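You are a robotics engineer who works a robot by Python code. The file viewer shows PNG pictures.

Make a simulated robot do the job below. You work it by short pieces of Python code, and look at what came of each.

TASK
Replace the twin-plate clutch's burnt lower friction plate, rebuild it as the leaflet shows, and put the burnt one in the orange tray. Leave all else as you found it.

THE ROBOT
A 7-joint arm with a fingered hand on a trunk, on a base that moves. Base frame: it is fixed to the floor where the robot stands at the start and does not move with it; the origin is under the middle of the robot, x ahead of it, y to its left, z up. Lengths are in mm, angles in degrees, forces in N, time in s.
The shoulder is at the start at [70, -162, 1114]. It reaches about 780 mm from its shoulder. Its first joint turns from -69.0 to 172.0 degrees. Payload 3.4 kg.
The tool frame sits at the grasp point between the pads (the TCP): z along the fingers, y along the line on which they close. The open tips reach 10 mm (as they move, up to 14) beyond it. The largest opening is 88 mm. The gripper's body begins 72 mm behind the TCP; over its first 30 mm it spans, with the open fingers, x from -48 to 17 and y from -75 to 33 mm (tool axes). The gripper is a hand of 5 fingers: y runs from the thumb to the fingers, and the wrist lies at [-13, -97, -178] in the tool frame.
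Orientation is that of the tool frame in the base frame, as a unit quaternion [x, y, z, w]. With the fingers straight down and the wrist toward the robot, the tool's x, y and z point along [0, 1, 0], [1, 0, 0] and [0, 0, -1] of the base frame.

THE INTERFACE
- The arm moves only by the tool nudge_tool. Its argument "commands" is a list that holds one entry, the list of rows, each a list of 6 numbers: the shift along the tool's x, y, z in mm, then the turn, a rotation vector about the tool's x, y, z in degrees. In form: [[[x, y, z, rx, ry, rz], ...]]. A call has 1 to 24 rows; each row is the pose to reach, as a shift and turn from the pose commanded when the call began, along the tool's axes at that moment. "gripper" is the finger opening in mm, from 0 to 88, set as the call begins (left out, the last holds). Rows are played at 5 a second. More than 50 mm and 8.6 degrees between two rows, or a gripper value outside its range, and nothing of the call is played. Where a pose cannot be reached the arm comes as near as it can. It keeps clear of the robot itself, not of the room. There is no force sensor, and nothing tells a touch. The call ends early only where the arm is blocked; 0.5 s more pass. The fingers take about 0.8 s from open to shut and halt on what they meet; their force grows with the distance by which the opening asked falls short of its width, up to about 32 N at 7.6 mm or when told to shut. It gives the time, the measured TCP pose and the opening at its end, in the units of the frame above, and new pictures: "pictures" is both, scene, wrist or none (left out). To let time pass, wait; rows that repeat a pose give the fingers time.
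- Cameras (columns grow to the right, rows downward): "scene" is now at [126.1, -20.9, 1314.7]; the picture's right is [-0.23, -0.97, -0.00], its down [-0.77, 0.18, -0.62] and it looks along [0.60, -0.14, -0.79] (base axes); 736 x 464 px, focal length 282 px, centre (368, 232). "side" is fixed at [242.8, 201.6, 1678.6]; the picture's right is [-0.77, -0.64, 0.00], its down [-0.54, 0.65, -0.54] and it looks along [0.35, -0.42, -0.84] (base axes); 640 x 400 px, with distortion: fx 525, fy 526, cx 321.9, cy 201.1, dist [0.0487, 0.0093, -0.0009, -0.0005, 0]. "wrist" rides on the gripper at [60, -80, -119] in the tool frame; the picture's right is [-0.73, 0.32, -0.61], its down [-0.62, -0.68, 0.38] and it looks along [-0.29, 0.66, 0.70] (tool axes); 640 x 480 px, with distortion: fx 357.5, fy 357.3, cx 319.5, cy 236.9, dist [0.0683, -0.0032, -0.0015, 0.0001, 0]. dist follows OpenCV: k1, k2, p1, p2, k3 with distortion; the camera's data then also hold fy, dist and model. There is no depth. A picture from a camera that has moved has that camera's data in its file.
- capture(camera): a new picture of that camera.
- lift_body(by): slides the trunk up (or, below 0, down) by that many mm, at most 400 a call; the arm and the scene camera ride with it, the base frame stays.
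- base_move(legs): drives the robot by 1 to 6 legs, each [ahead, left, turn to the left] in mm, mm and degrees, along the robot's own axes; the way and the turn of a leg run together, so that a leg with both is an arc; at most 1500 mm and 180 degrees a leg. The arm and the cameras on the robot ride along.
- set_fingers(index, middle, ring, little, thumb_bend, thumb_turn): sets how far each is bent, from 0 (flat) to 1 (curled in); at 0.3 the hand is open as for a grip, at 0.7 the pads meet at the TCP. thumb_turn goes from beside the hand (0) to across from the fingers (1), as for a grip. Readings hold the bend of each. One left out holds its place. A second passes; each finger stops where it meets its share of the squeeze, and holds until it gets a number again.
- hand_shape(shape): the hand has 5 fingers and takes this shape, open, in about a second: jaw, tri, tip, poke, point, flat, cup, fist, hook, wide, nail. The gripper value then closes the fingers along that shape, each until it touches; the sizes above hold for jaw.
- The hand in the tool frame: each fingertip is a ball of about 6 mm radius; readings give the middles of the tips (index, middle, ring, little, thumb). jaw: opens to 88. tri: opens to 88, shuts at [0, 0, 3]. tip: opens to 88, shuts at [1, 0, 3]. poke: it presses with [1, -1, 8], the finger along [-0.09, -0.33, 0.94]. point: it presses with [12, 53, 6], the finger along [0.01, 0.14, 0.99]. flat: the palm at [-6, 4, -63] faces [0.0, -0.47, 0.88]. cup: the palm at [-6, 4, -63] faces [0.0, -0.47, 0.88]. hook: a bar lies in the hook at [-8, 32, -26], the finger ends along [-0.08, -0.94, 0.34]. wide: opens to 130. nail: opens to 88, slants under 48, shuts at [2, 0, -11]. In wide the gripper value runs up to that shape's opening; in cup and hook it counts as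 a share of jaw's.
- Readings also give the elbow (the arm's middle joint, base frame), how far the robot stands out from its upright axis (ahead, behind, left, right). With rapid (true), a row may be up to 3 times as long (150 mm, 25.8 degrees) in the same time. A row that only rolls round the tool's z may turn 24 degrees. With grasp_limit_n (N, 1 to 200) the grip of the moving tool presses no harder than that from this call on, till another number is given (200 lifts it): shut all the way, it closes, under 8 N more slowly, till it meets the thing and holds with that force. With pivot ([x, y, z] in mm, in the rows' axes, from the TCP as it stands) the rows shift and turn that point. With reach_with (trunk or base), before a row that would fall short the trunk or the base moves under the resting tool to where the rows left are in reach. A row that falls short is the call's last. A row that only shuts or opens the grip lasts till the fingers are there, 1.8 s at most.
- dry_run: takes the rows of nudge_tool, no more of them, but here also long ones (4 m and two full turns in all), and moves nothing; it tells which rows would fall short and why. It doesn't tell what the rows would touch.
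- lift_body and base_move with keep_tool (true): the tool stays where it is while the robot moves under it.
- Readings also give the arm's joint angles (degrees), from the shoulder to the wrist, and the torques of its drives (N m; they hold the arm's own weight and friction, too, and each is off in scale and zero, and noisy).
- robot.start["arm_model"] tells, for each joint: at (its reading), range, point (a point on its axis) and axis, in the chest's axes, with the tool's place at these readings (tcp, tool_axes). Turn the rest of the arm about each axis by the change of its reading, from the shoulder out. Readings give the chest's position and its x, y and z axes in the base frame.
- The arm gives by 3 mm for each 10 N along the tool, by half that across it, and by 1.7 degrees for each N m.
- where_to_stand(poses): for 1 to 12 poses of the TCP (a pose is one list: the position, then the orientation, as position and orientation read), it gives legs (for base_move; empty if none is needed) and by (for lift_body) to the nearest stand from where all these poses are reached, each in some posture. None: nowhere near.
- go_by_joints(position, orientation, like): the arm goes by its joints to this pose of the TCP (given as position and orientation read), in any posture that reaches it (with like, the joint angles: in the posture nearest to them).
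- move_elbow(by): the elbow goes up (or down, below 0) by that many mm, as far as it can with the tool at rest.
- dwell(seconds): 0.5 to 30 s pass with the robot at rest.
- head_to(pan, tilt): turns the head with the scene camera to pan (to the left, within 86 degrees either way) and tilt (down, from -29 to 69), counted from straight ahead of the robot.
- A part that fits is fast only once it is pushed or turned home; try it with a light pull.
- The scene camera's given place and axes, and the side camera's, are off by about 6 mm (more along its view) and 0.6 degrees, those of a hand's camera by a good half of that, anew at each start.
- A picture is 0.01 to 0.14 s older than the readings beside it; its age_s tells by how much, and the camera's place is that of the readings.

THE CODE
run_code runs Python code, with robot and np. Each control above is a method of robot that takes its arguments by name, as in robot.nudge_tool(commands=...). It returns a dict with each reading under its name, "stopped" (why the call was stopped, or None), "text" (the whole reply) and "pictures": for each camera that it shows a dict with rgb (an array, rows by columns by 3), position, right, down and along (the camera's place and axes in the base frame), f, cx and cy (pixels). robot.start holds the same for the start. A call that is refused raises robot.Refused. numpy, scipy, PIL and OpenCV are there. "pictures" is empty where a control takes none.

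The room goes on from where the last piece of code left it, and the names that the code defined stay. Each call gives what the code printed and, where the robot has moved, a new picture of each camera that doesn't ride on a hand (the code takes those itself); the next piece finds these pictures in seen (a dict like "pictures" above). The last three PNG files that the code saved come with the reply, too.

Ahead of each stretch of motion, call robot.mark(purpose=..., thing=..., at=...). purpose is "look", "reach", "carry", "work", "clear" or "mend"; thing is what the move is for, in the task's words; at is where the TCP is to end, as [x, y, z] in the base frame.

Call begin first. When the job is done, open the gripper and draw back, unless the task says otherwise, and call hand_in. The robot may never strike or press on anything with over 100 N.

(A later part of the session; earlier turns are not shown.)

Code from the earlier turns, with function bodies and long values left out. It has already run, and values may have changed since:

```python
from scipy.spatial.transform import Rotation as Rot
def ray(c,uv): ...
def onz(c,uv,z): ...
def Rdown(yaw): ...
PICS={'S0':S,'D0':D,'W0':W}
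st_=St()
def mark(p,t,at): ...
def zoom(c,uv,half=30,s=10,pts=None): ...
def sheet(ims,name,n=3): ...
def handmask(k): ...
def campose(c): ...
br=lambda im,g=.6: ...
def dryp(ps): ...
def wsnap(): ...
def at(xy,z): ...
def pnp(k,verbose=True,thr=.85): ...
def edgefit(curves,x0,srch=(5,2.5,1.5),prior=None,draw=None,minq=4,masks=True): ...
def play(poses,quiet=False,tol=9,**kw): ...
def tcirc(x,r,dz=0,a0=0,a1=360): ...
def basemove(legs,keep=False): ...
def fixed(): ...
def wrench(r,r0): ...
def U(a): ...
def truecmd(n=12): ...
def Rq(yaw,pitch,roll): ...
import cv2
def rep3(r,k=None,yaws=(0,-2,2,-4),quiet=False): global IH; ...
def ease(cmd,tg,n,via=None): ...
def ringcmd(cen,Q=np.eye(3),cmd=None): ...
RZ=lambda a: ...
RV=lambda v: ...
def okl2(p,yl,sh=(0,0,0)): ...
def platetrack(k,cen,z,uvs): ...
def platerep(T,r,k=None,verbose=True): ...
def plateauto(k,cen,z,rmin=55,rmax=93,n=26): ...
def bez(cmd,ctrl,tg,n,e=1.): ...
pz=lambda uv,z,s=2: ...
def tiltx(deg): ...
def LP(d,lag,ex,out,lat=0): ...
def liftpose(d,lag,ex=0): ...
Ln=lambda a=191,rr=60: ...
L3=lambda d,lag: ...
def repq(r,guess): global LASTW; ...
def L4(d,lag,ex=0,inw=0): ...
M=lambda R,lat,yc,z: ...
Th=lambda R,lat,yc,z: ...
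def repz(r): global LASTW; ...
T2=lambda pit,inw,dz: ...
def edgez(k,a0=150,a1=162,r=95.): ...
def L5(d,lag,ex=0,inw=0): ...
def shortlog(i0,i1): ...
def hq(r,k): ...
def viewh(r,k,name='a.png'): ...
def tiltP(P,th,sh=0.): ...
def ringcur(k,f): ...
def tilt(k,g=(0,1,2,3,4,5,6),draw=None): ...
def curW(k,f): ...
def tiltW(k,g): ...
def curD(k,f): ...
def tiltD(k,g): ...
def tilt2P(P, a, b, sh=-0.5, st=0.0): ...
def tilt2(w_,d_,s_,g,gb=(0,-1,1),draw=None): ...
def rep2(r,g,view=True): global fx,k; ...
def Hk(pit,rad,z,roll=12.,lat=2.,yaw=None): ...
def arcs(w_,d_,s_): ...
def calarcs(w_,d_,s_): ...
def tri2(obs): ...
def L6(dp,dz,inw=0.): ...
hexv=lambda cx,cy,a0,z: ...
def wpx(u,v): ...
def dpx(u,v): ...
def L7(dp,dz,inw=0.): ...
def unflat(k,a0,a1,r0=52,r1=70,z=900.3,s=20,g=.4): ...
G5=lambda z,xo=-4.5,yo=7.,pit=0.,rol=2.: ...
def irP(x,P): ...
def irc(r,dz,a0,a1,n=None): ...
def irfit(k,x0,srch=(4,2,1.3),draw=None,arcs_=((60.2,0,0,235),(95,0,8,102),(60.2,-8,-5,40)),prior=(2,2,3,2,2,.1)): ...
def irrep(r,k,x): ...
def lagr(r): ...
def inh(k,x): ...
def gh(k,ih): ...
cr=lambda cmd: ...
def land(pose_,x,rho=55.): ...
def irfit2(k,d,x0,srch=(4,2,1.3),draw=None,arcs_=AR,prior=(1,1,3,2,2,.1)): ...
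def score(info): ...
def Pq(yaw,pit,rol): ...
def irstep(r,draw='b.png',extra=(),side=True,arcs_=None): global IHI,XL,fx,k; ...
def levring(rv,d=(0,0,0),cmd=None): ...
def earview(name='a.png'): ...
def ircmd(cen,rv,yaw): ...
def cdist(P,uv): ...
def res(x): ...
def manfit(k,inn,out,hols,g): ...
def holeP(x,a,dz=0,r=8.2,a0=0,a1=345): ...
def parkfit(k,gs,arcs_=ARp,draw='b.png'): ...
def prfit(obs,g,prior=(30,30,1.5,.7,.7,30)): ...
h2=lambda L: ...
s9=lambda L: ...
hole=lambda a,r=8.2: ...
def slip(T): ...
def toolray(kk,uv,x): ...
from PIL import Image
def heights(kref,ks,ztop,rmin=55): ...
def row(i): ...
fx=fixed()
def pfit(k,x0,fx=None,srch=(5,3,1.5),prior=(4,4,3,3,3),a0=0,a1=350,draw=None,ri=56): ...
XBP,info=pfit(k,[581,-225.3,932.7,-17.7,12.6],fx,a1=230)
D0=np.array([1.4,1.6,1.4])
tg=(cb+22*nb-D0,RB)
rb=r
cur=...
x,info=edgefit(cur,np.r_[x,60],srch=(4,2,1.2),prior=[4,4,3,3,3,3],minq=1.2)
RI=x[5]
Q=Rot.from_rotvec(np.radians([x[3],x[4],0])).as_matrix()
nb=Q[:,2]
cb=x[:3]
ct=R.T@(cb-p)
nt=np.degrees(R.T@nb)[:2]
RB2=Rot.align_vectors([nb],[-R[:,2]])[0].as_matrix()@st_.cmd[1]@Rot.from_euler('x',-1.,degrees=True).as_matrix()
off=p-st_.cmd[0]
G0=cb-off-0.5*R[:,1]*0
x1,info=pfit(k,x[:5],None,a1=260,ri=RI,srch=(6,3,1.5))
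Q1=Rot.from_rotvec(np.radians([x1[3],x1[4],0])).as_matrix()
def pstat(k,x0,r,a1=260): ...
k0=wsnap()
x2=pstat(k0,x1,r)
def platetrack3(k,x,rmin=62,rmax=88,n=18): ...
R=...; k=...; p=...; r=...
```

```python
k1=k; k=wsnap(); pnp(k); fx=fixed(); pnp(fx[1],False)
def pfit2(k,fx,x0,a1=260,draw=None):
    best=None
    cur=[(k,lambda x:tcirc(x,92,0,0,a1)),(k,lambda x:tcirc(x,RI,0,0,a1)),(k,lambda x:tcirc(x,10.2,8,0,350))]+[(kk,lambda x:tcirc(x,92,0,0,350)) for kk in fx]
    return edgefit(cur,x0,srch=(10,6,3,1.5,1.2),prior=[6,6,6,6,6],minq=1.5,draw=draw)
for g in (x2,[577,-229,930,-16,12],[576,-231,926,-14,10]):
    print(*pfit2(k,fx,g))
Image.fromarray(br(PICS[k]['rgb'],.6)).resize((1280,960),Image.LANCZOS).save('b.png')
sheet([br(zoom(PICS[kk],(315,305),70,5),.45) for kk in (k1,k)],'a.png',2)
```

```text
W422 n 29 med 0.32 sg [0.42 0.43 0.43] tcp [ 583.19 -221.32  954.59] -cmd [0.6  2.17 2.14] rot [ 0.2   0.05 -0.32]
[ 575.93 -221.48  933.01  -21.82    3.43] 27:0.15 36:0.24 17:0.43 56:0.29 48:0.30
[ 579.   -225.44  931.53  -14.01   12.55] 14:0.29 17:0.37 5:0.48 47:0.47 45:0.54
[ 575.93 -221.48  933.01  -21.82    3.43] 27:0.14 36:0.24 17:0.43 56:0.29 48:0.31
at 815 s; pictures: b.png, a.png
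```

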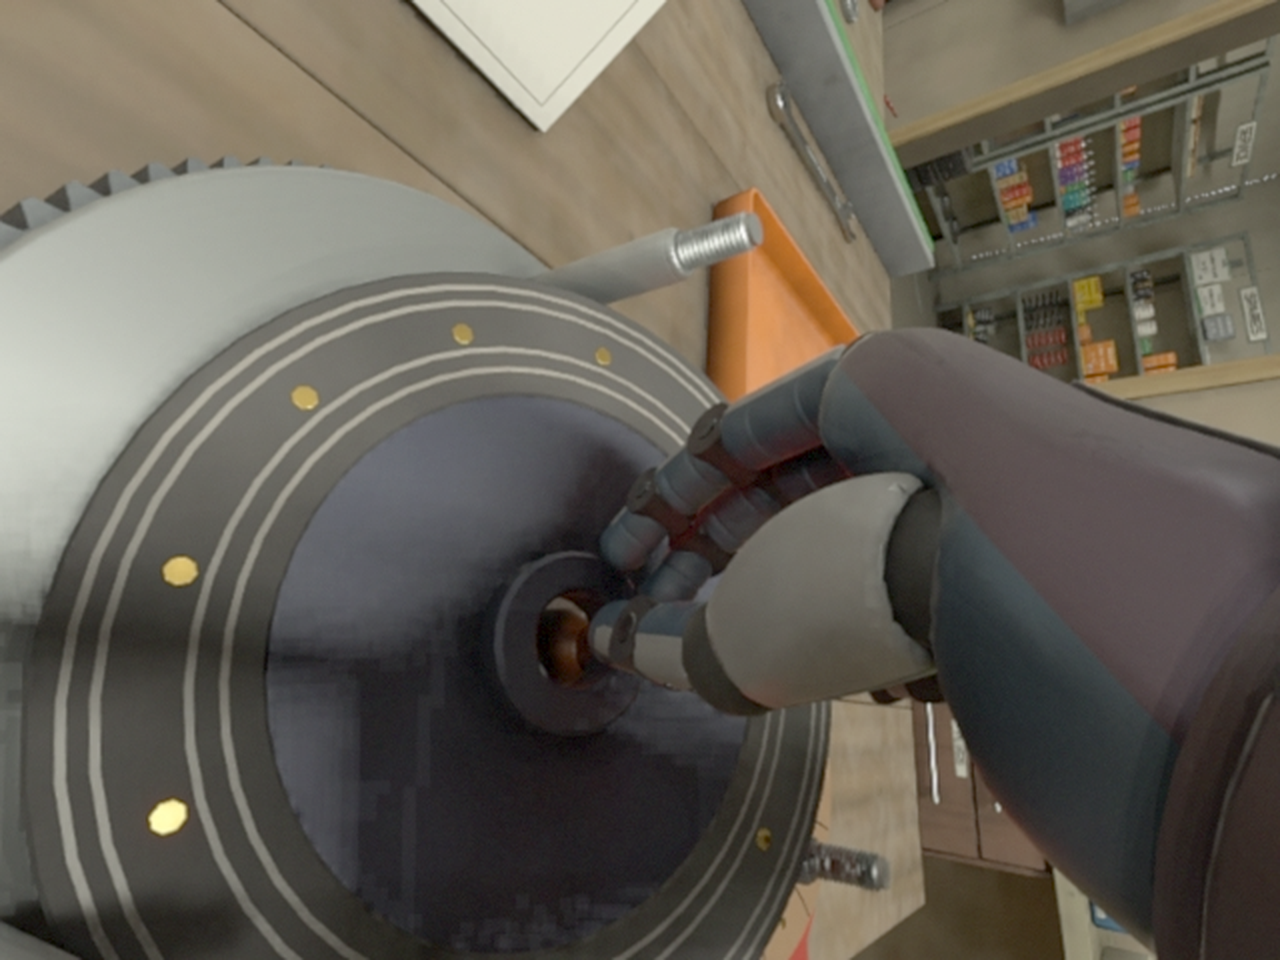

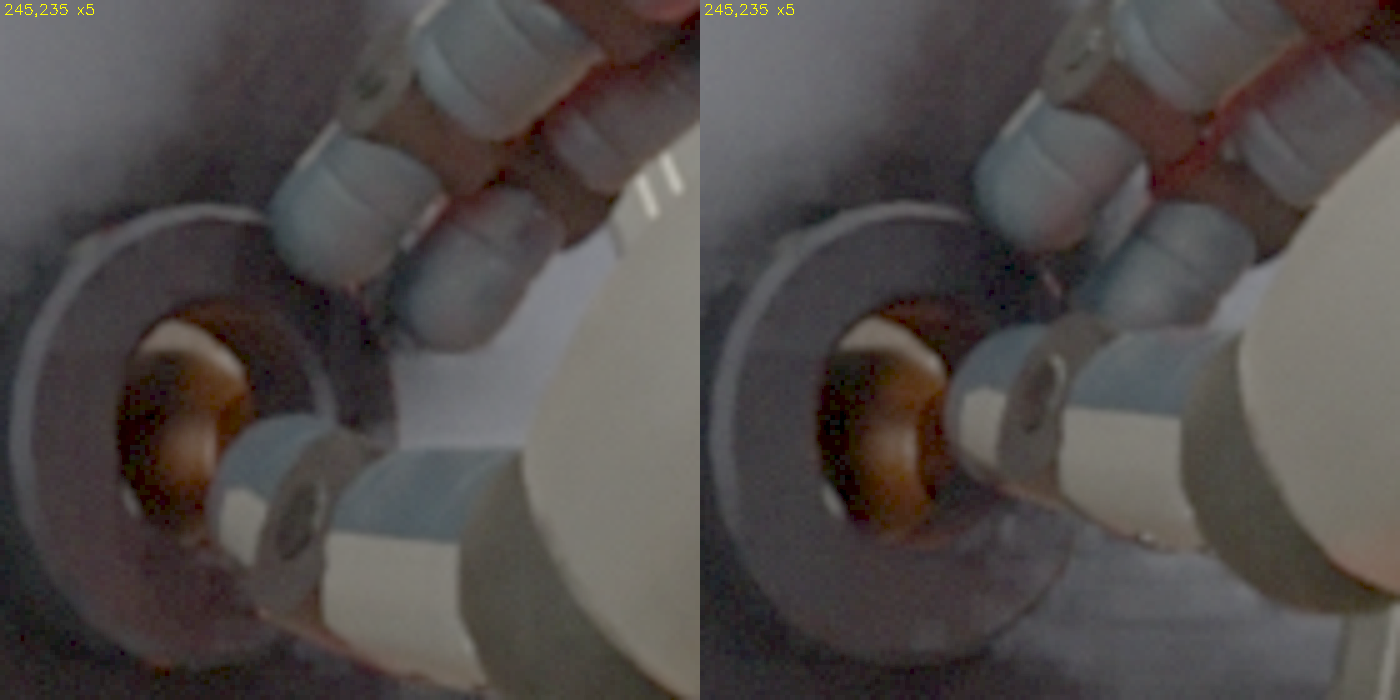

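```python
XBP=np.array([575.93,-221.48,933.01,-21.82,3.43])
def Qof(x): return Rot.from_rotvec(np.radians([x[3],x[4],0])).as_matrix()
TH=np.array([0,-50.3,1.])
def w3(x,yaw,pitch,ht,dy=1.,roll=0,th=None):
    Q=Qof(x); R=Q@Rq(yaw,pitch,roll); return (x[:3]+Q@(dy*U(yaw))+ht*Q[:,2]-R@(TH if th is None else th),R)
print(U(0))
D0=np.array([1.3,2.,1.])
pg,Rg=w3(XBP,-48,2.8,20); tg=(pg-D0,Rg); p_in=w3(XBP,-48,2.8,4)[0]
print(pg,p_in,dryp([tg,(p_in,Rg),(at(p_in,1000),Rq(-45,2.8,0)),(np.array([690,-440,995.]),Rq(-45,2.8,0)),(np.array([755,-600,900.]),Rq(-45,2.8,0)),(np.array([755,-600,860.]),Rq(-45,2.8,0))]))
ps=ease(st_.cmd,tg,6,via=(st_.cmd[0]+tg[0])/2+28*Qof(XBP)[:,2])
n_=Qof(XBP)[:,2]
for p_,R_ in ps: print(np.round(p_,1),[round(float((p_+R_@np.array(t_)-XBP[:3])@n_),1) for t_ in ((7.5,50,2.5),(-7.5,50,2.5),TH)])
```

```text
[1. 0. 0.]
[ 611.7  -250.36  962.35] [ 610.77 -256.31  947.52] would fall short: row 5, 6 (row 5: the arm is stretched; short by 32.0 mm and 0.0 degrees; no clear posture reaches the last pose from here; it does with the base 100.0 mm ahead and 0.0 to the left; with reach_with the robot looks for a place from which the rows are in reach)
fingertips at the last pose, as now bent (base frame): [[770.0, -602.0, 855.0], [757.0, -611.0, 855.0], [737.0, -611.0, 906.0], [729.0, -617.0, 911.0], [751.0, -595.0, 857.0]]
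[ 584.9 -224.2  956.7] [11.2, 11.7, 28.0]
[ 590.4 -227.   964.7] [19.0, 19.5, 33.7]
[ 597.3 -232.7  969.9] [23.4, 23.8, 35.4]
[ 603.8 -240.9  969. ] [21.4, 21.5, 30.6]
[ 608.6 -248.8  964.2] [15.3, 15.4, 22.6]
[ 610.4 -252.4  961.3] [11.9, 11.9, 18.3]
at 815 s; pictures: scene, side
```

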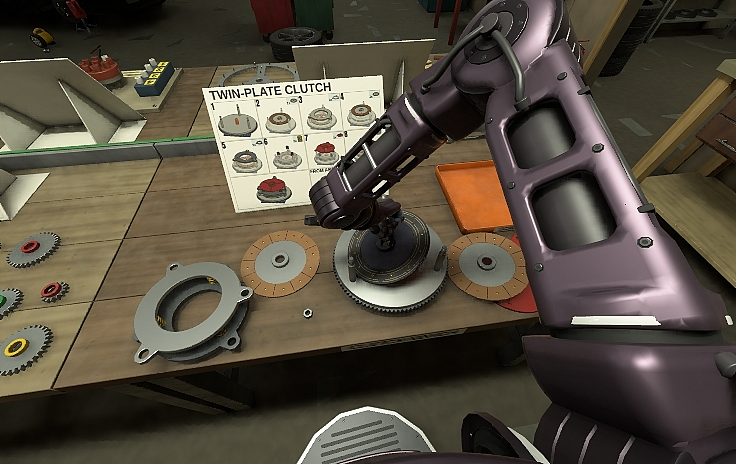

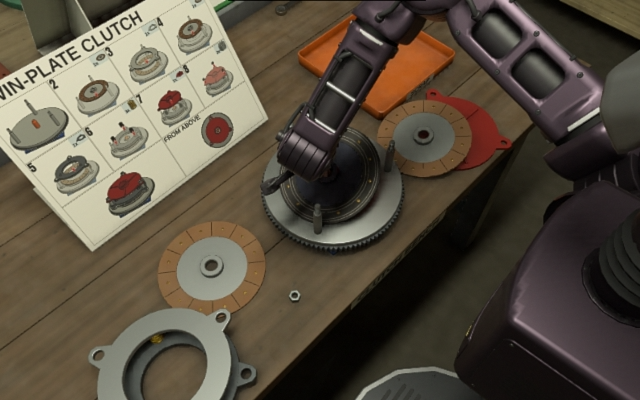

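```python
a,b=fx
im=br(zoom(PICS[b],(375,65),90,6),.8); im2=br(zoom(PICS['S%d'%(int(a[1:])-3)],(505,205),90,6),.8)
sheet([im,im2],'a.png',2)
print(b,a)
for yaw in (-30,-45,-60):
    for c_ in ((720,-565),(705,-553),(700,-548)):
        x=np.array([c_[0],c_[1],861,0,0]); p_,R_=w3(x,yaw,2.8,4)
        t=dryp([(at(p_in,1000),Rq(-45,2.8,0)),(p_+[0,0,40],R_),(p_,R_)]); print(yaw,c_,t.split('fingertips')[0][:150])
```

```text
D136 S136
-30 (720, -565) would fall short: row 2, 3 (row 2: the arm is stretched; short by 32.0 mm and 1.0 degrees; no clear posture reaches the last pose from here; it does w
-30 (705, -553) would fall short: row 2, 3 (row 2: the arm is stretched; short by 11.0 mm and 0.0 degrees; the last pose is in reach with the trunk moved by -100.0 mm
-30 (700, -548) would fall short: row 3 (row 3: the arm is stretched; short by 37.0 mm and 0.0 degrees; the last pose is in reach with the trunk moved by -50.0 mm; wi
-45 (720, -565) would fall short: row 2, 3 (row 2: the arm is stretched; short by 31.0 mm and 0.0 degrees; no clear posture reaches the last pose from here; it does w
-45 (705, -553) would fall short: row 2, 3 (row 2: the arm is stretched; short by 9.0 mm and 0.0 degrees; the last pose is in reach with the trunk moved by -100.0 mm;
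-45 (700, -548) would fall short: row 3 (row 3: the arm is stretched; short by 38.0 mm and 0.0 degrees; the last pose is in reach with the trunk moved by -50.0 mm; wi
-60 (720, -565) would fall short: row 2, 3 (row 2: the arm is stretched; short by 32.0 mm and 1.0 degrees; no clear posture reaches the last pose from here; it does w
-60 (705, -553) would fall short: row 2, 3 (row 2: the arm is stretched; short by 9.0 mm and 0.0 degrees; the last pose is in reach with the trunk moved by -100.0 mm;
-60 (700, -548) would fall short: row 3 (row 3: the arm is stretched; short by 39.0 mm and 0.0 degrees; the last pose is in reach with the trunk moved by -50.0 mm; wi
at 815 s; pictures: scene, side
```

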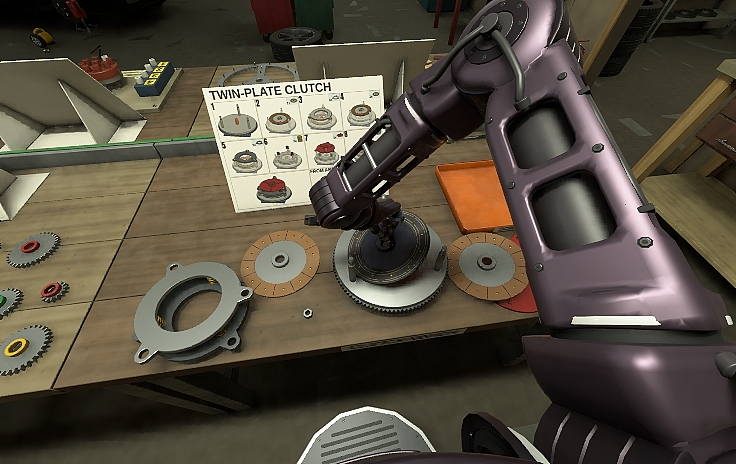

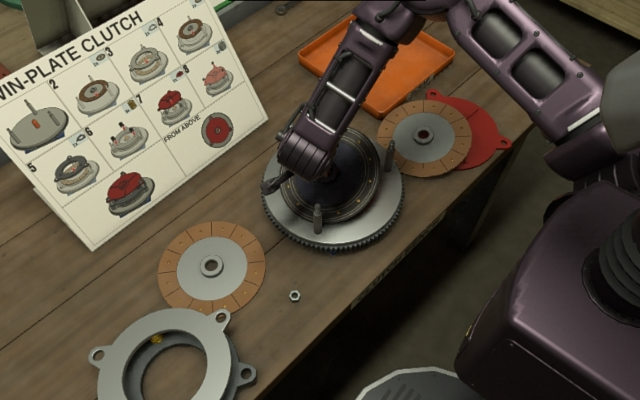

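```python
def PQ(p,R): return [float(v) for v in p]+[float(v) for v in Rot.from_matrix(R).as_quat()]
pT,RT=w3(np.array([722,-567,861.,0,0]),-45,2.8,4)
ws=robot.where_to_stand(poses=[PQ(pg,Rg),PQ(p_in,Rg),PQ(at(p_in,1000),Rq(-45,2.8,0)),PQ(pT+[0,0,50],RT),PQ(pT+[8,-5,-5],RT)]); print(ws['text'])
# tray corners from an earlier side picture without the arm in front
for kk in ['D%d'%i for i in range(128,137)]: 
    if kk in PICS: print(kk,np.round(PICS[kk]['cmd'][0]))
```

```text
legs: [[150.0, -75.0, 0.0]]
by: 0.0
D128 [ 557. -223.  959.]
D129 [ 557. -223.  995.]
D130 [508. 182. 890.]
D131 [508. 182. 890.]
D132 [511. 182. 897.]
D133 [ 597. -184.  925.]
D134 [ 574. -233.  953.]
D135 [ 574. -234.  998.]
D136 [ 583. -223.  952.]
at 815 s; pictures: scene, side
```

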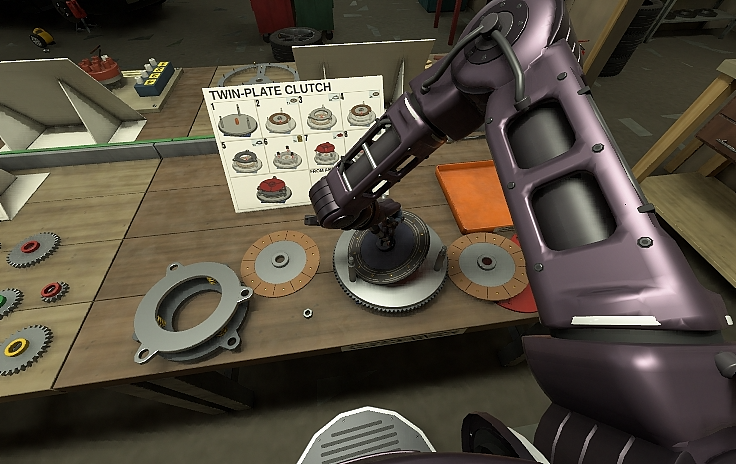

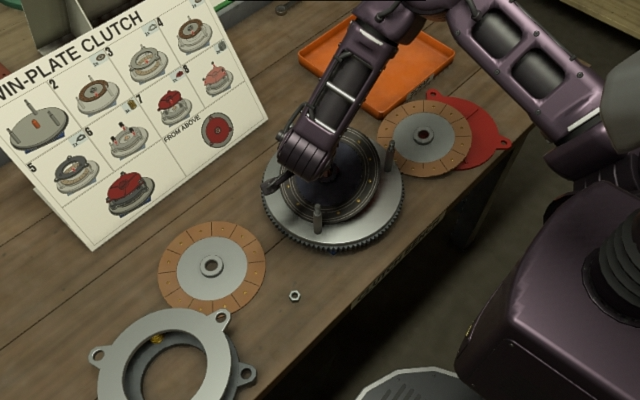

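```python
for sh in ((0,100,0),(0,130,0),(-15,130,0),(0,100,60),(-15,110,60)):
    sh=np.array(sh,float)
    P_=[(pg,Rg),(p_in,Rg),(at(p_in,1000),Rq(-45,2.8,0)),(np.array([700,-430,1000.]),RT),(pT+[0,0,50],RT),(pT+[0,0,-5],RT)]
    print(sh,dryp([(p_+sh,R_) for p_,R_ in P_]).split('fingertips')[0][:120])
Image.fromarray(np.hstack([br(zoom(PICS['D131'],(375,75),75,5),.9),br(zoom(PICS['S131'],(510,195),75,5),.9)])).save('c.png')
```

```text
[  0. 100.   0.] every row is in reach

[  0. 130.   0.] every row is in reach

[-15. 130.   0.] every row is in reach

[  0. 100.  60.] every row is in reach

[-15. 110.  60.] every row is in reach
at 815 s; pictures: scene, side, c.png
```

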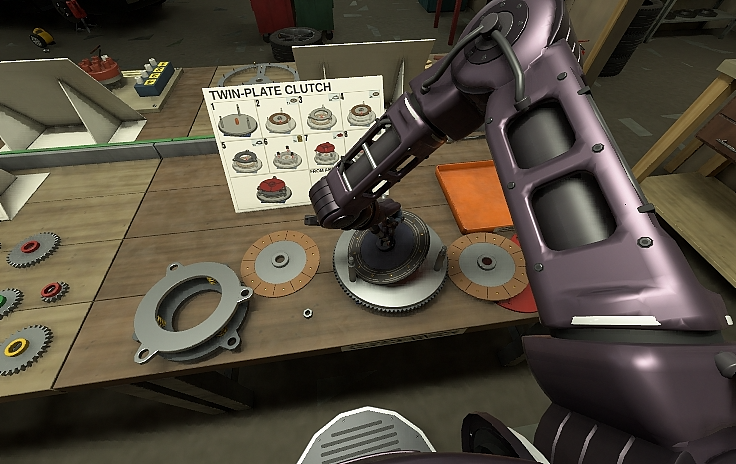

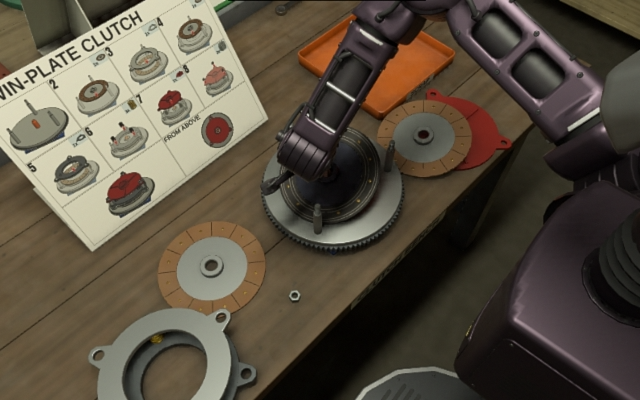

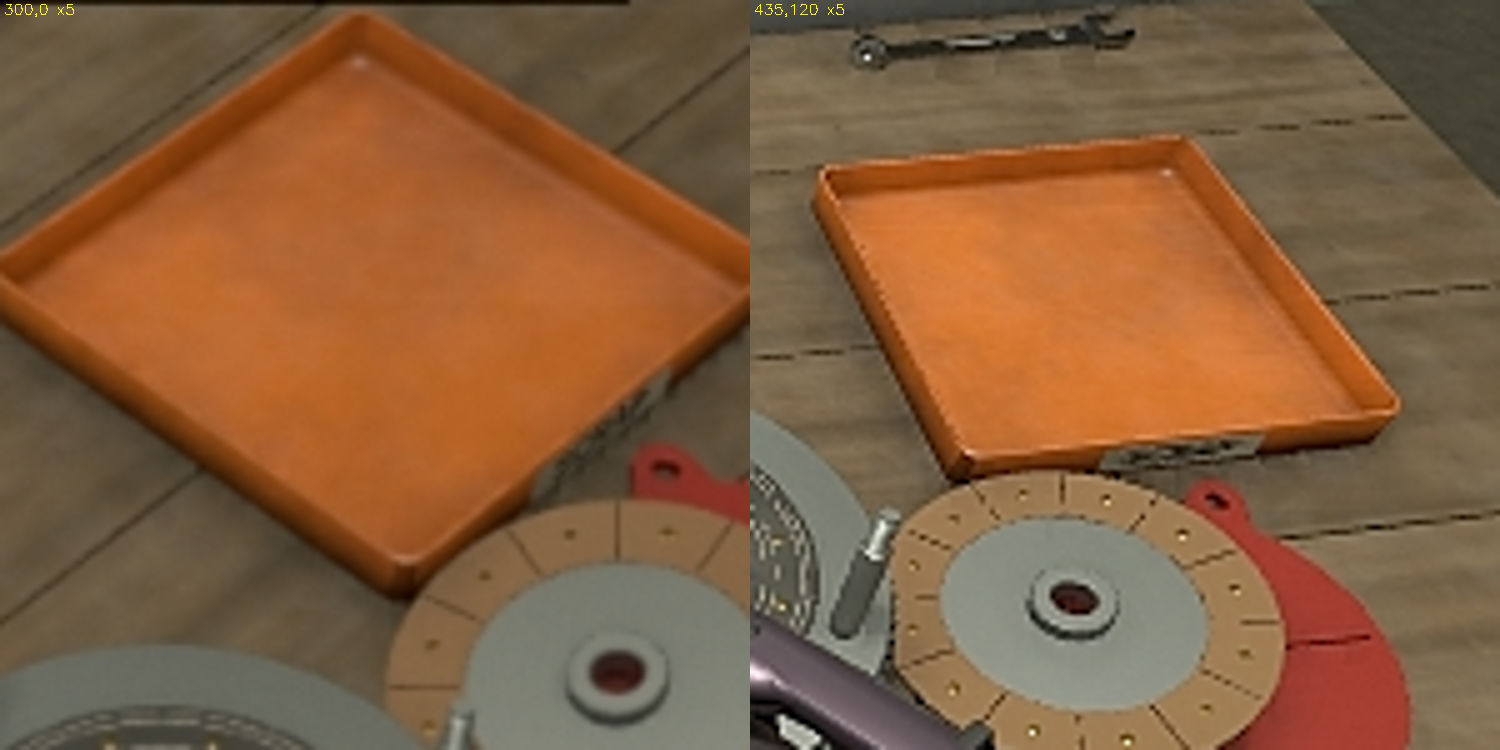

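```python
TC1=[onz(PICS['D131'],np.array(u),880) for u in ((298.4,54),(371.6,1.2),(453.6,53.6),(380,112.6))]
TC2=[onz(PICS['S131'],np.array(u),880) for u in ((449,153.2),(521.2,146.6),(565,201.2),(478.2,211.6))]
print(np.round(TC1),np.round(TC2)); TRC=(np.mean(TC1,0)+np.mean(TC2,0))/2; print(TRC)
mark('mend','burnt friction plate',p_in)
pg,Rg=w3(XBP,-48,2.8,28); tg=(pg-D0,Rg)
ps=ease(st_.cmd,tg,6,via=st_.cmd[0]*.65+tg[0]*.35+30*Qof(XBP)[:,2])
r=play(ps,gripper=88,grasp_limit_n=15,quiet=True); print(np.array(r['fingertips'])[[0,1,4]].tolist(),r['finger_gap'])
r=basemove([[0,-100,0]],keep=True)
k=wsnap(); o=pnp(k); fx=fixed(); pnp(fx[1],False)
print(truecmd())
Image.fromarray(br(PICS[k]['rgb'],.6)).resize((1280,960),Image.LANCZOS).save('b.png')
```

```text
[[ 850. -455.  880.]
 [ 835. -700.  880.]
 [ 591. -672.  880.]
 [ 613. -433.  880.]] [[ 855. -457.  880.]
 [ 837. -698.  880.]
 [ 591. -679.  880.]
 [ 608. -434.  880.]]
[ 722.49 -566.08  880.  ]
[[6.5, 49.1, 2.3], [-6.4, 49.7, 2.6], [0.0, -50.1, 1.4]] 82.8
t=819.5 p [ 612.1 -249.2  969.7] yaw -47.0 z-ax [ -5.29 -19.23] gap 82.8 q [111.7, -8.3, -143.7, 91.8, 91.5, -81.0, 132.9]  
   base [ 116.4 -183.7    0. ] err [1.23 0.19 0.94]
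W423 n 31 med 0.34 sg [0.41 0.35 0.54] tcp [ 611.64 -249.05  969.69] -cmd [0.77 0.34 0.93] rot [ 0.11 -0.02 -0.22]
(array([ 611.13, -249.47,  969.48]), array([[ 0.74,  0.67, -0.09],
       [ 0.61, -0.72, -0.33],
       [-0.29,  0.18, -0.94]]), np.float64(0.40450270150460466))
at 820 s; pictures: scene, side, b.png
```

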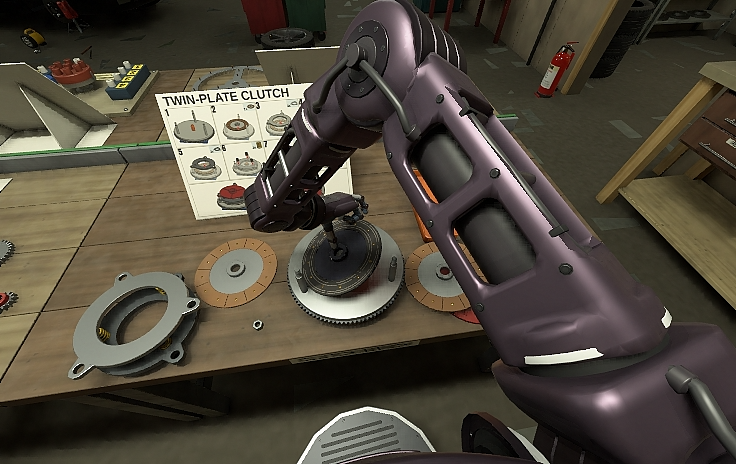

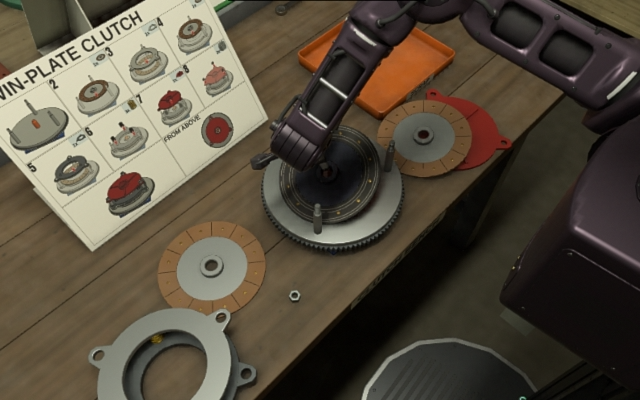

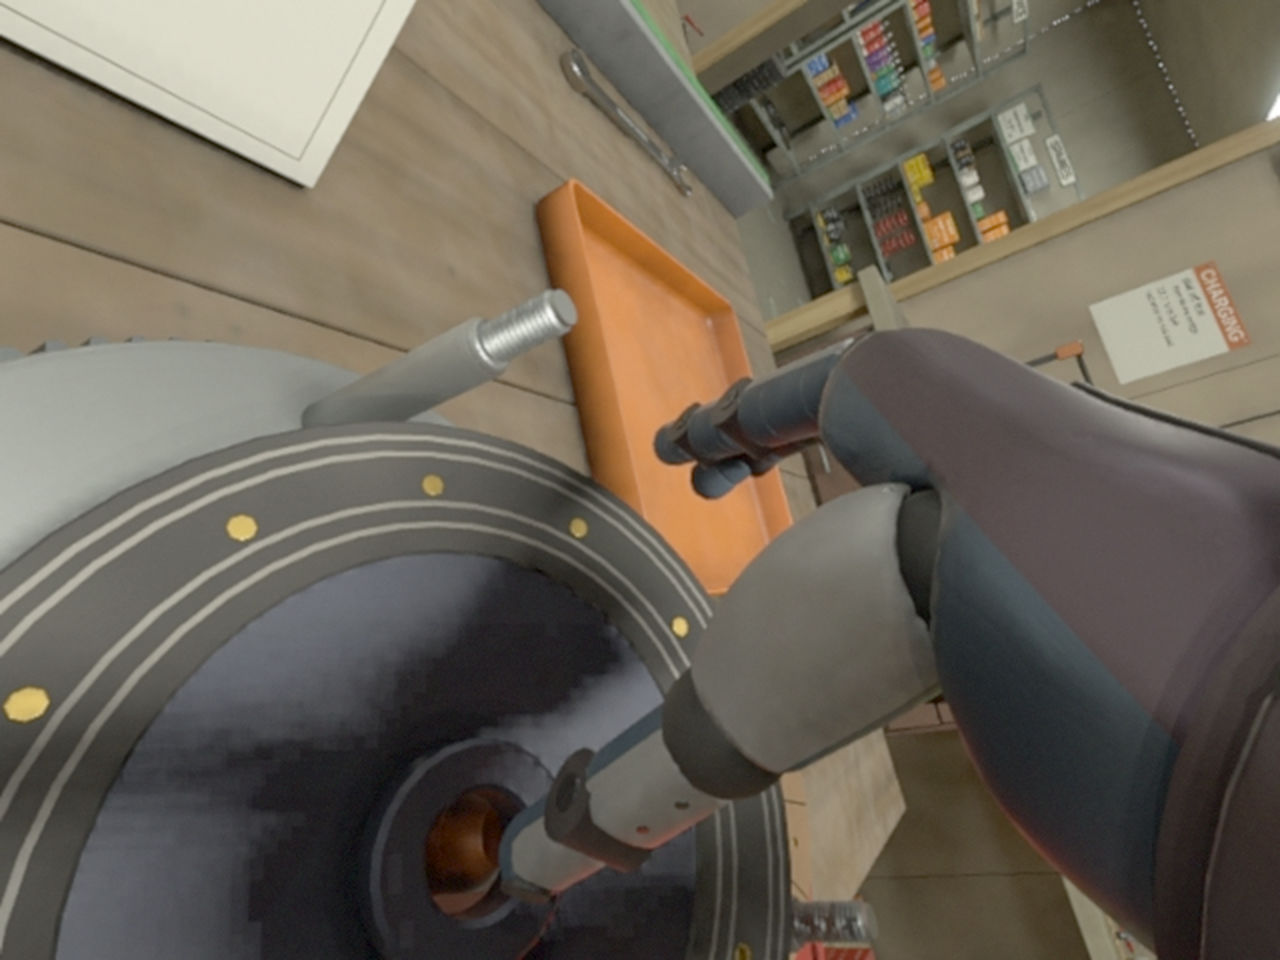

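```python
pc,Rc_,_=truecmd(20); print(pc-st_.cmd[0],np.degrees(Rot.from_matrix(Rc_@st_.cmd[1].T).as_rotvec()))
x,info=pfit2(k,fx,XBP,a1=350); print(x,info); XBP=x
p,R=campose(PICS[k]); dP=p-st_.cmd[0]; dR=R@st_.cmd[1].T
TH=np.array([0,-50.2,1.3])
def w3c(*a,**kw):
    p_,R_=w3(*a,**kw); return (p_-dP,dR.T@R_)
def inplate(k,x,r):
    p,R=campose(PICS[k]); Q=Qof(x); W=(np.array(r['fingertips'])[[0,1,4]]@R.T+p-x[:3])@Q; yv=Q.T@R[:,1]; yv[2]=0; yv/=np.linalg.norm(yv); xv=np.array([-yv[1],yv[0],0])
    print(k,'rad',np.round(np.hypot(W[:2,0],W[:2,1]),1),'thumb xy',np.round([W[2]@xv,W[2]@yv],1),'h',np.round(W[:,2],1),'tips',np.array(r['fingertips'])[[0,1,4]].tolist(),'gap',r['finger_gap'],'t',r['time'])
rb=r; inplate(k,x,r)
r=play([w3c(XBP,-48,2.8,h,dy=1.3) for h in (23,17,12,8,5.5)],quiet=True); k=wsnap(); pnp(k)
x1,info=pfit(k,XBP,None,ri=RI,srch=(4,2,1.2)); print(x1,info); inplate(k,x1,r); print(np.round(wrench(r,rb)[0][:3],1))
Image.fromarray(br(PICS[k]['rgb'],.6)).resize((1280,960),Image.LANCZOS).save('b.png')
```

```text
[ 0.3  -0.07  0.72] [ 0.51  0.04 -0.26]
[ 575.6  -221.74  932.91  -21.88    3.27] 15:0.22 26:0.28 35:0.39 56:0.25 53:0.38
W423 rad [101.3 102. ] thumb xy [-0.8  2.1] h [21.  20.6 27.2] tips [[6.5, 49.1, 2.3], [-6.4, 49.7, 2.6], [0.0, -50.1, 1.4]] gap 82.8 t 819.5
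W424 n 23 med 0.29 sg [0.42 0.37 0.53] tcp [ 610.83 -256.93  948.52] -cmd [ 0.94 -0.58  0.17] rot [ 0.21  0.07 -0.51]
[ 576.09 -222.63  931.7   -22.24    2.9 ] 17:0.22 20:0.20 24:0.35
W424 rad [100.5 101.1] thumb xy [-0.2  1.4] h [-1.  -1.4  6. ] tips [[6.5, 49.1, 2.3], [-6.4, 49.7, 2.6], [0.0, -50.1, 1.4]] gap 82.8 t 820.9
[ 2.8  3.8 -3.3]
at 821 s; pictures: scene, side, b.png
```

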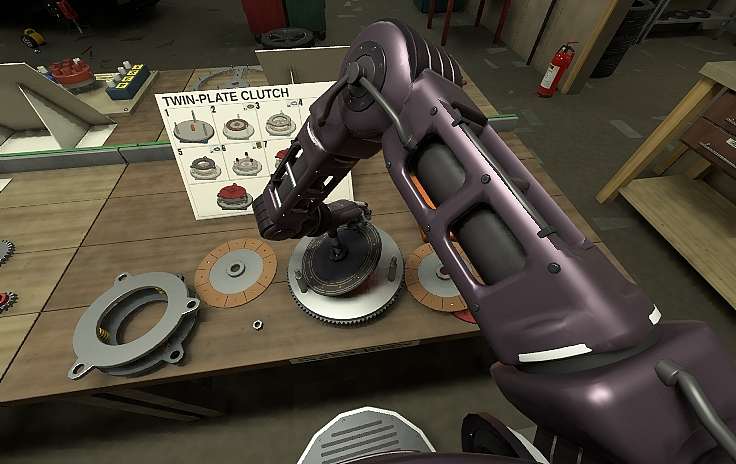

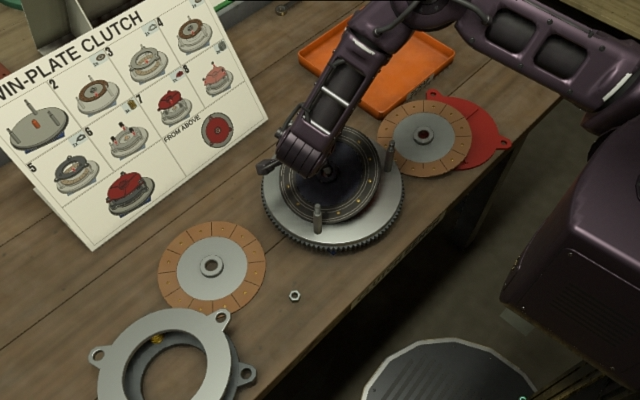

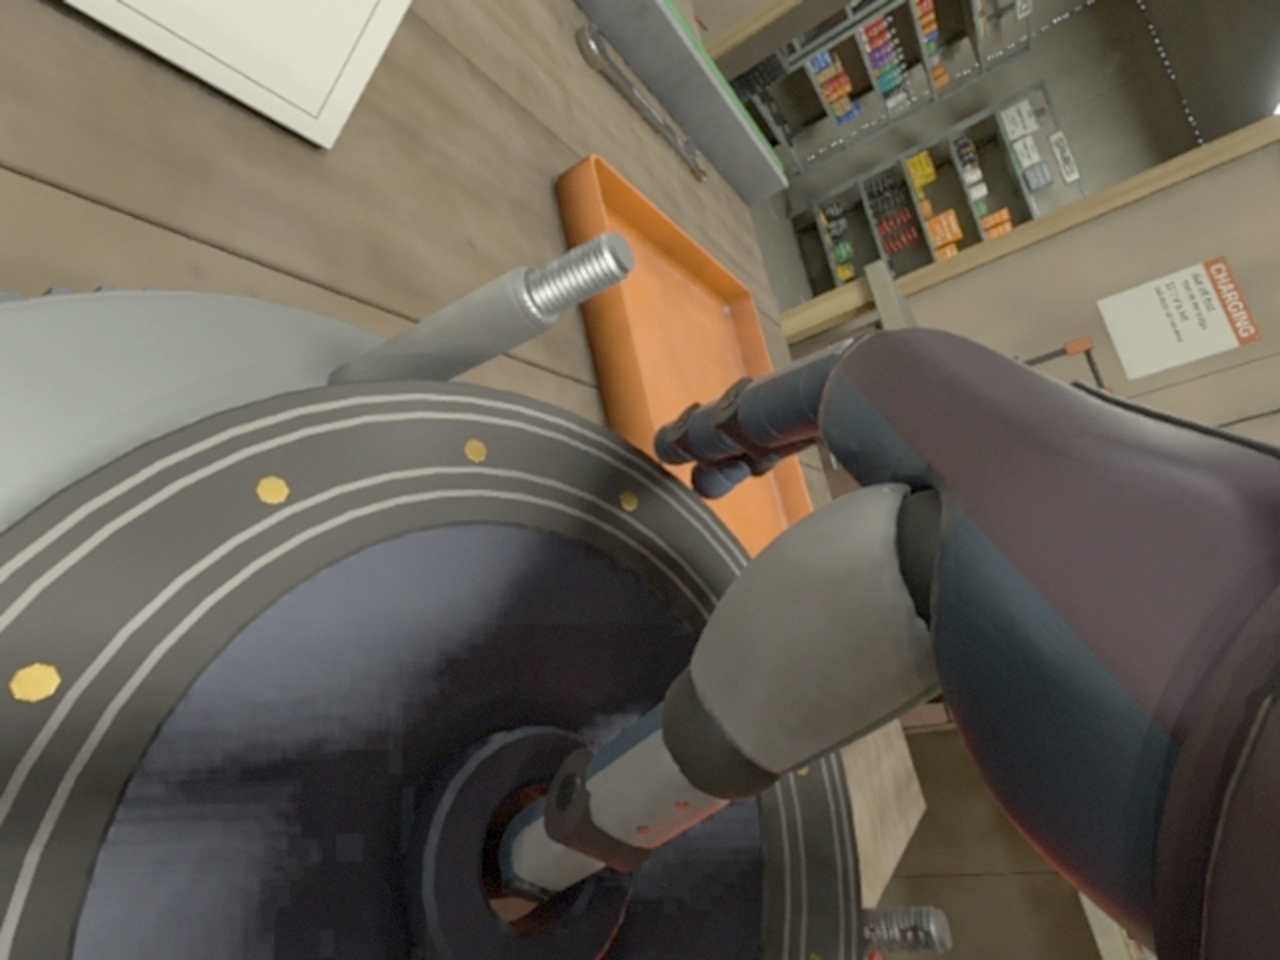

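```python
r=play([w3c(XBP,-48,2.3,3.6,dy=1.3),w3c(XBP,-48,2.,2.6,dy=1.3)],quiet=True)
r=play([st_.cmd]*5,gripper=0,grasp_limit_n=15,quiet=True); k0=wsnap(); pnp(k0)
x2,info=pfit(k0,x1,None,ri=RI,srch=(5,3,1.2)); print(x2,info); inplate(k0,x2,r); print(np.round(wrench(r,rb)[0][:3],1),r['bend'])
def follow(x,ka,kb):
    pa,Ra=campose(PICS[ka]); pb,Rb=campose(PICS[kb]); Q=Rb@Ra.T; n=Q@Qof(x)[:,2]; ax=np.cross([0,0,1],n); rv=np.degrees(ax/ (np.linalg.norm(ax)+1e-9)*np.arcsin(np.linalg.norm(ax)))
    return np.r_[pb+Q@(x[:3]-pa),rv[:2]]
def held(k,x0,r,srch=(6,3,1.2)):
    x,info=pfit(k,x0,None,ri=RI,srch=srch); p,R=campose(PICS[k]); print(np.round(x,1),info,'ct',np.round(R.T@(x[:3]-p),2),'n',np.round(np.degrees(R.T@Qof(x)[:,2])[:2],1),r['bend']); inplate(k,x,r); return x
held(k0,x2,r)
if r['bend'][2]>=.97 and r['finger_gap']>55:
    mark('carry','burnt friction plate',pT)
    p0,R0=st_.cmd; r=play([(p0+[0,0,d_],R0) for d_ in (3,7,11,14)],quiet=True); k=wsnap(); pnp(k)
    x3=held(k,follow(x2,k0,k),r); print(np.round(wrench(r,rb)[0][:3],1))
Image.fromarray(br(PICS[k]['rgb'],.6)).resize((1280,960),Image.LANCZOS).save('b.png')
```

```text
W425 n 26 med 0.39 sg [0.42 0.35 0.39] tcp [ 609.2  -255.45  947.49] -cmd [-0.58  1.73  1.18] rot [ 0.48 -0.12 -0.42]
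[ 575.59 -221.12  932.72  -22.04    3.31] 17:0.24 23:0.21 20:0.31
W425 rad [93.2 95. ] thumb xy [1.8 5.8] h [-3.4 -2.5  2.5] tips [[7.8, 42.9, 4.4], [-7.1, 44.7, 3.3], [2.3, -44.3, 2.0]] gap 75.7 t 823.7
[ 1.6 -1.  -3.4] [0.36, 0.35, 1.0, 1.0, 0.39, 0.97]
[ 575.6 -221.1  932.8  -22.     3.3] 17:0.22 23:0.25 18:0.31 ct [  0.47 -50.04   4.71] n [ 0.4 -2.3] [0.36, 0.35, 1.0, 1.0, 0.39, 0.97]
W425 rad [93.2 95. ] thumb xy [1.8 5.8] h [-3.4 -2.5  2.5] tips [[7.8, 42.9, 4.4], [-7.1, 44.7, 3.3], [2.3, -44.3, 2.0]] gap 75.7 t 823.7
W426 n 29 med 0.31 sg [0.42 0.37 0.53] tcp [ 610.01 -257.44  961.34] -cmd [ 0.24 -0.26  1.03] rot [-0.06 -0.35 -0.26]
[ 576.5 -223.4  945.9  -24.     4.5] 10:0.25 11:0.30 21:0.27 ct [  0.55 -49.93   4.99] n [ 2.4 -2.4] [0.35, 0.35, 1.0, 1.0, 0.39, 0.97]
W426 rad [94.4 95. ] thumb xy [0.9 6.6] h [-2.3 -2.6  2.3] tips [[7.7, 44.2, 3.6], [-6.7, 44.8, 3.2], [1.6, -43.4, 2.4]] gap 75.5 t 825.1
[2.3 3.7 1.4]
at 825 s; pictures: scene, side, b.png
```

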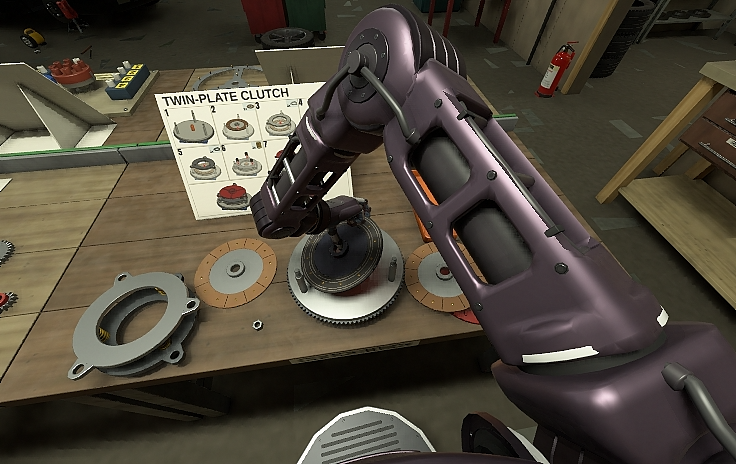

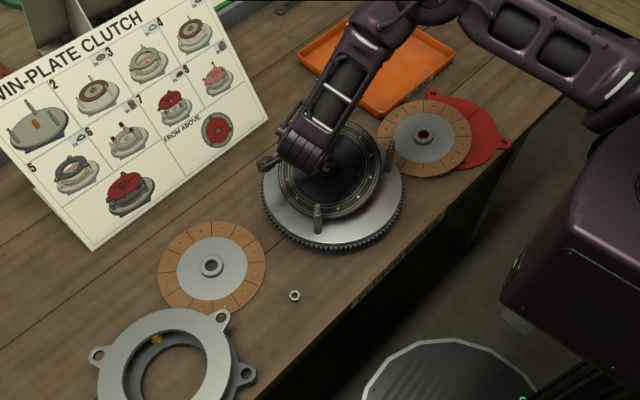

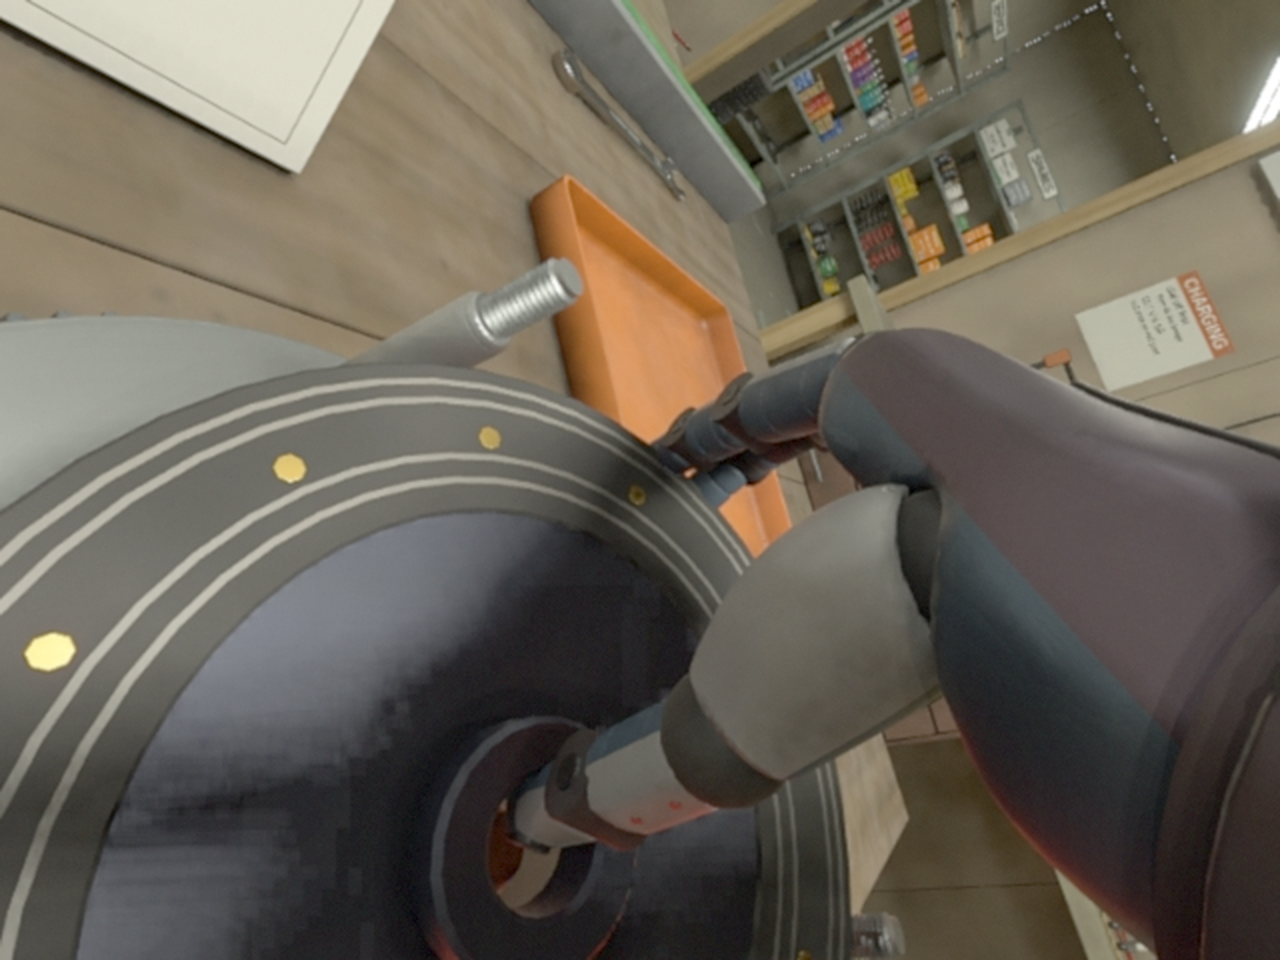

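```python
def grip_of(k,x):
    p,R=campose(PICS[k]); return dict(ct=R.T@(x[:3]-p),nt=R.T@Qof(x)[:,2],dP=p-PICS[k]['cmd'][0],dR=R@PICS[k]['cmd'][1].T)
def pcmd(G,cen,yaw,rv=(0,0)):
    R0=Rdown(yaw); n=Qof([0,0,0,rv[0],rv[1]])[:,2]; R=Rot.align_vectors([n],[R0@G['nt']])[0].as_matrix()@R0
    return (np.array(cen,float)-R@G['ct']-G['dP'],G['dR'].T@R)
G=grip_of(k,x3); ps=[]
for t in np.linspace(0,1,9)[1:]:
    s=t*t*(3-2*t); s2=min(1,s*1.3)
    ps.append(pcmd(G,[x3[0]+(575-x3[0])*s2,x3[1]+(-233-x3[1])*s2,x3[2]+(991-x3[2])*s],-47,x3[3:5]*(1-s)))
print(np.round([p for p,_ in ps]).tolist(),np.degrees(Rot.from_matrix(pcmd(G,x3[:3],-47,x3[3:5])[1]@st_.cmd[1].T).as_rotvec()))
ka=k; r=play(ps,quiet=True); k=wsnap(); pnp(k); x4=held(k,follow(x3,ka,k),r)
Image.fromarray(br(PICS[k]['rgb'],.6)).resize((1280,960),Image.LANCZOS).save('b.png')
```

```text
[[610.0, -257.0, 961.0], [610.0, -259.0, 965.0], [610.0, -262.0, 971.0], [609.0, -265.0, 977.0], [609.0, -268.0, 983.0], [608.0, -270.0, 988.0], [608.0, -270.0, 991.0], [608.0, -270.0, 993.0]] [0.09 0.48 1.08]
W427 n 38 med 0.29 sg [0.39 0.33 0.35] tcp [ 608.76 -270.73  994.74] -cmd [ 0.36 -0.87  1.94] rot [ 0.12 -0.   -0.33]
[ 574.  -233.7  992.4    0.9   -2. ] 12:0.21 19:0.42 23:0.26 ct [ -0.42 -50.59   4.84] n [ 0.2 -3.5] [0.35, 0.35, 1.0, 1.0, 0.39, 0.98]
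W427 rad [95.2 95.5] thumb xy [1.4 7.2] h [-5.1 -4.2  1.3] tips [[6.8, 44.5, 4.2], [-6.7, 44.8, 3.2], [1.0, -43.5, 3.1]] gap 76.2 t 827.2
at 827 s; pictures: scene, side, b.png
```

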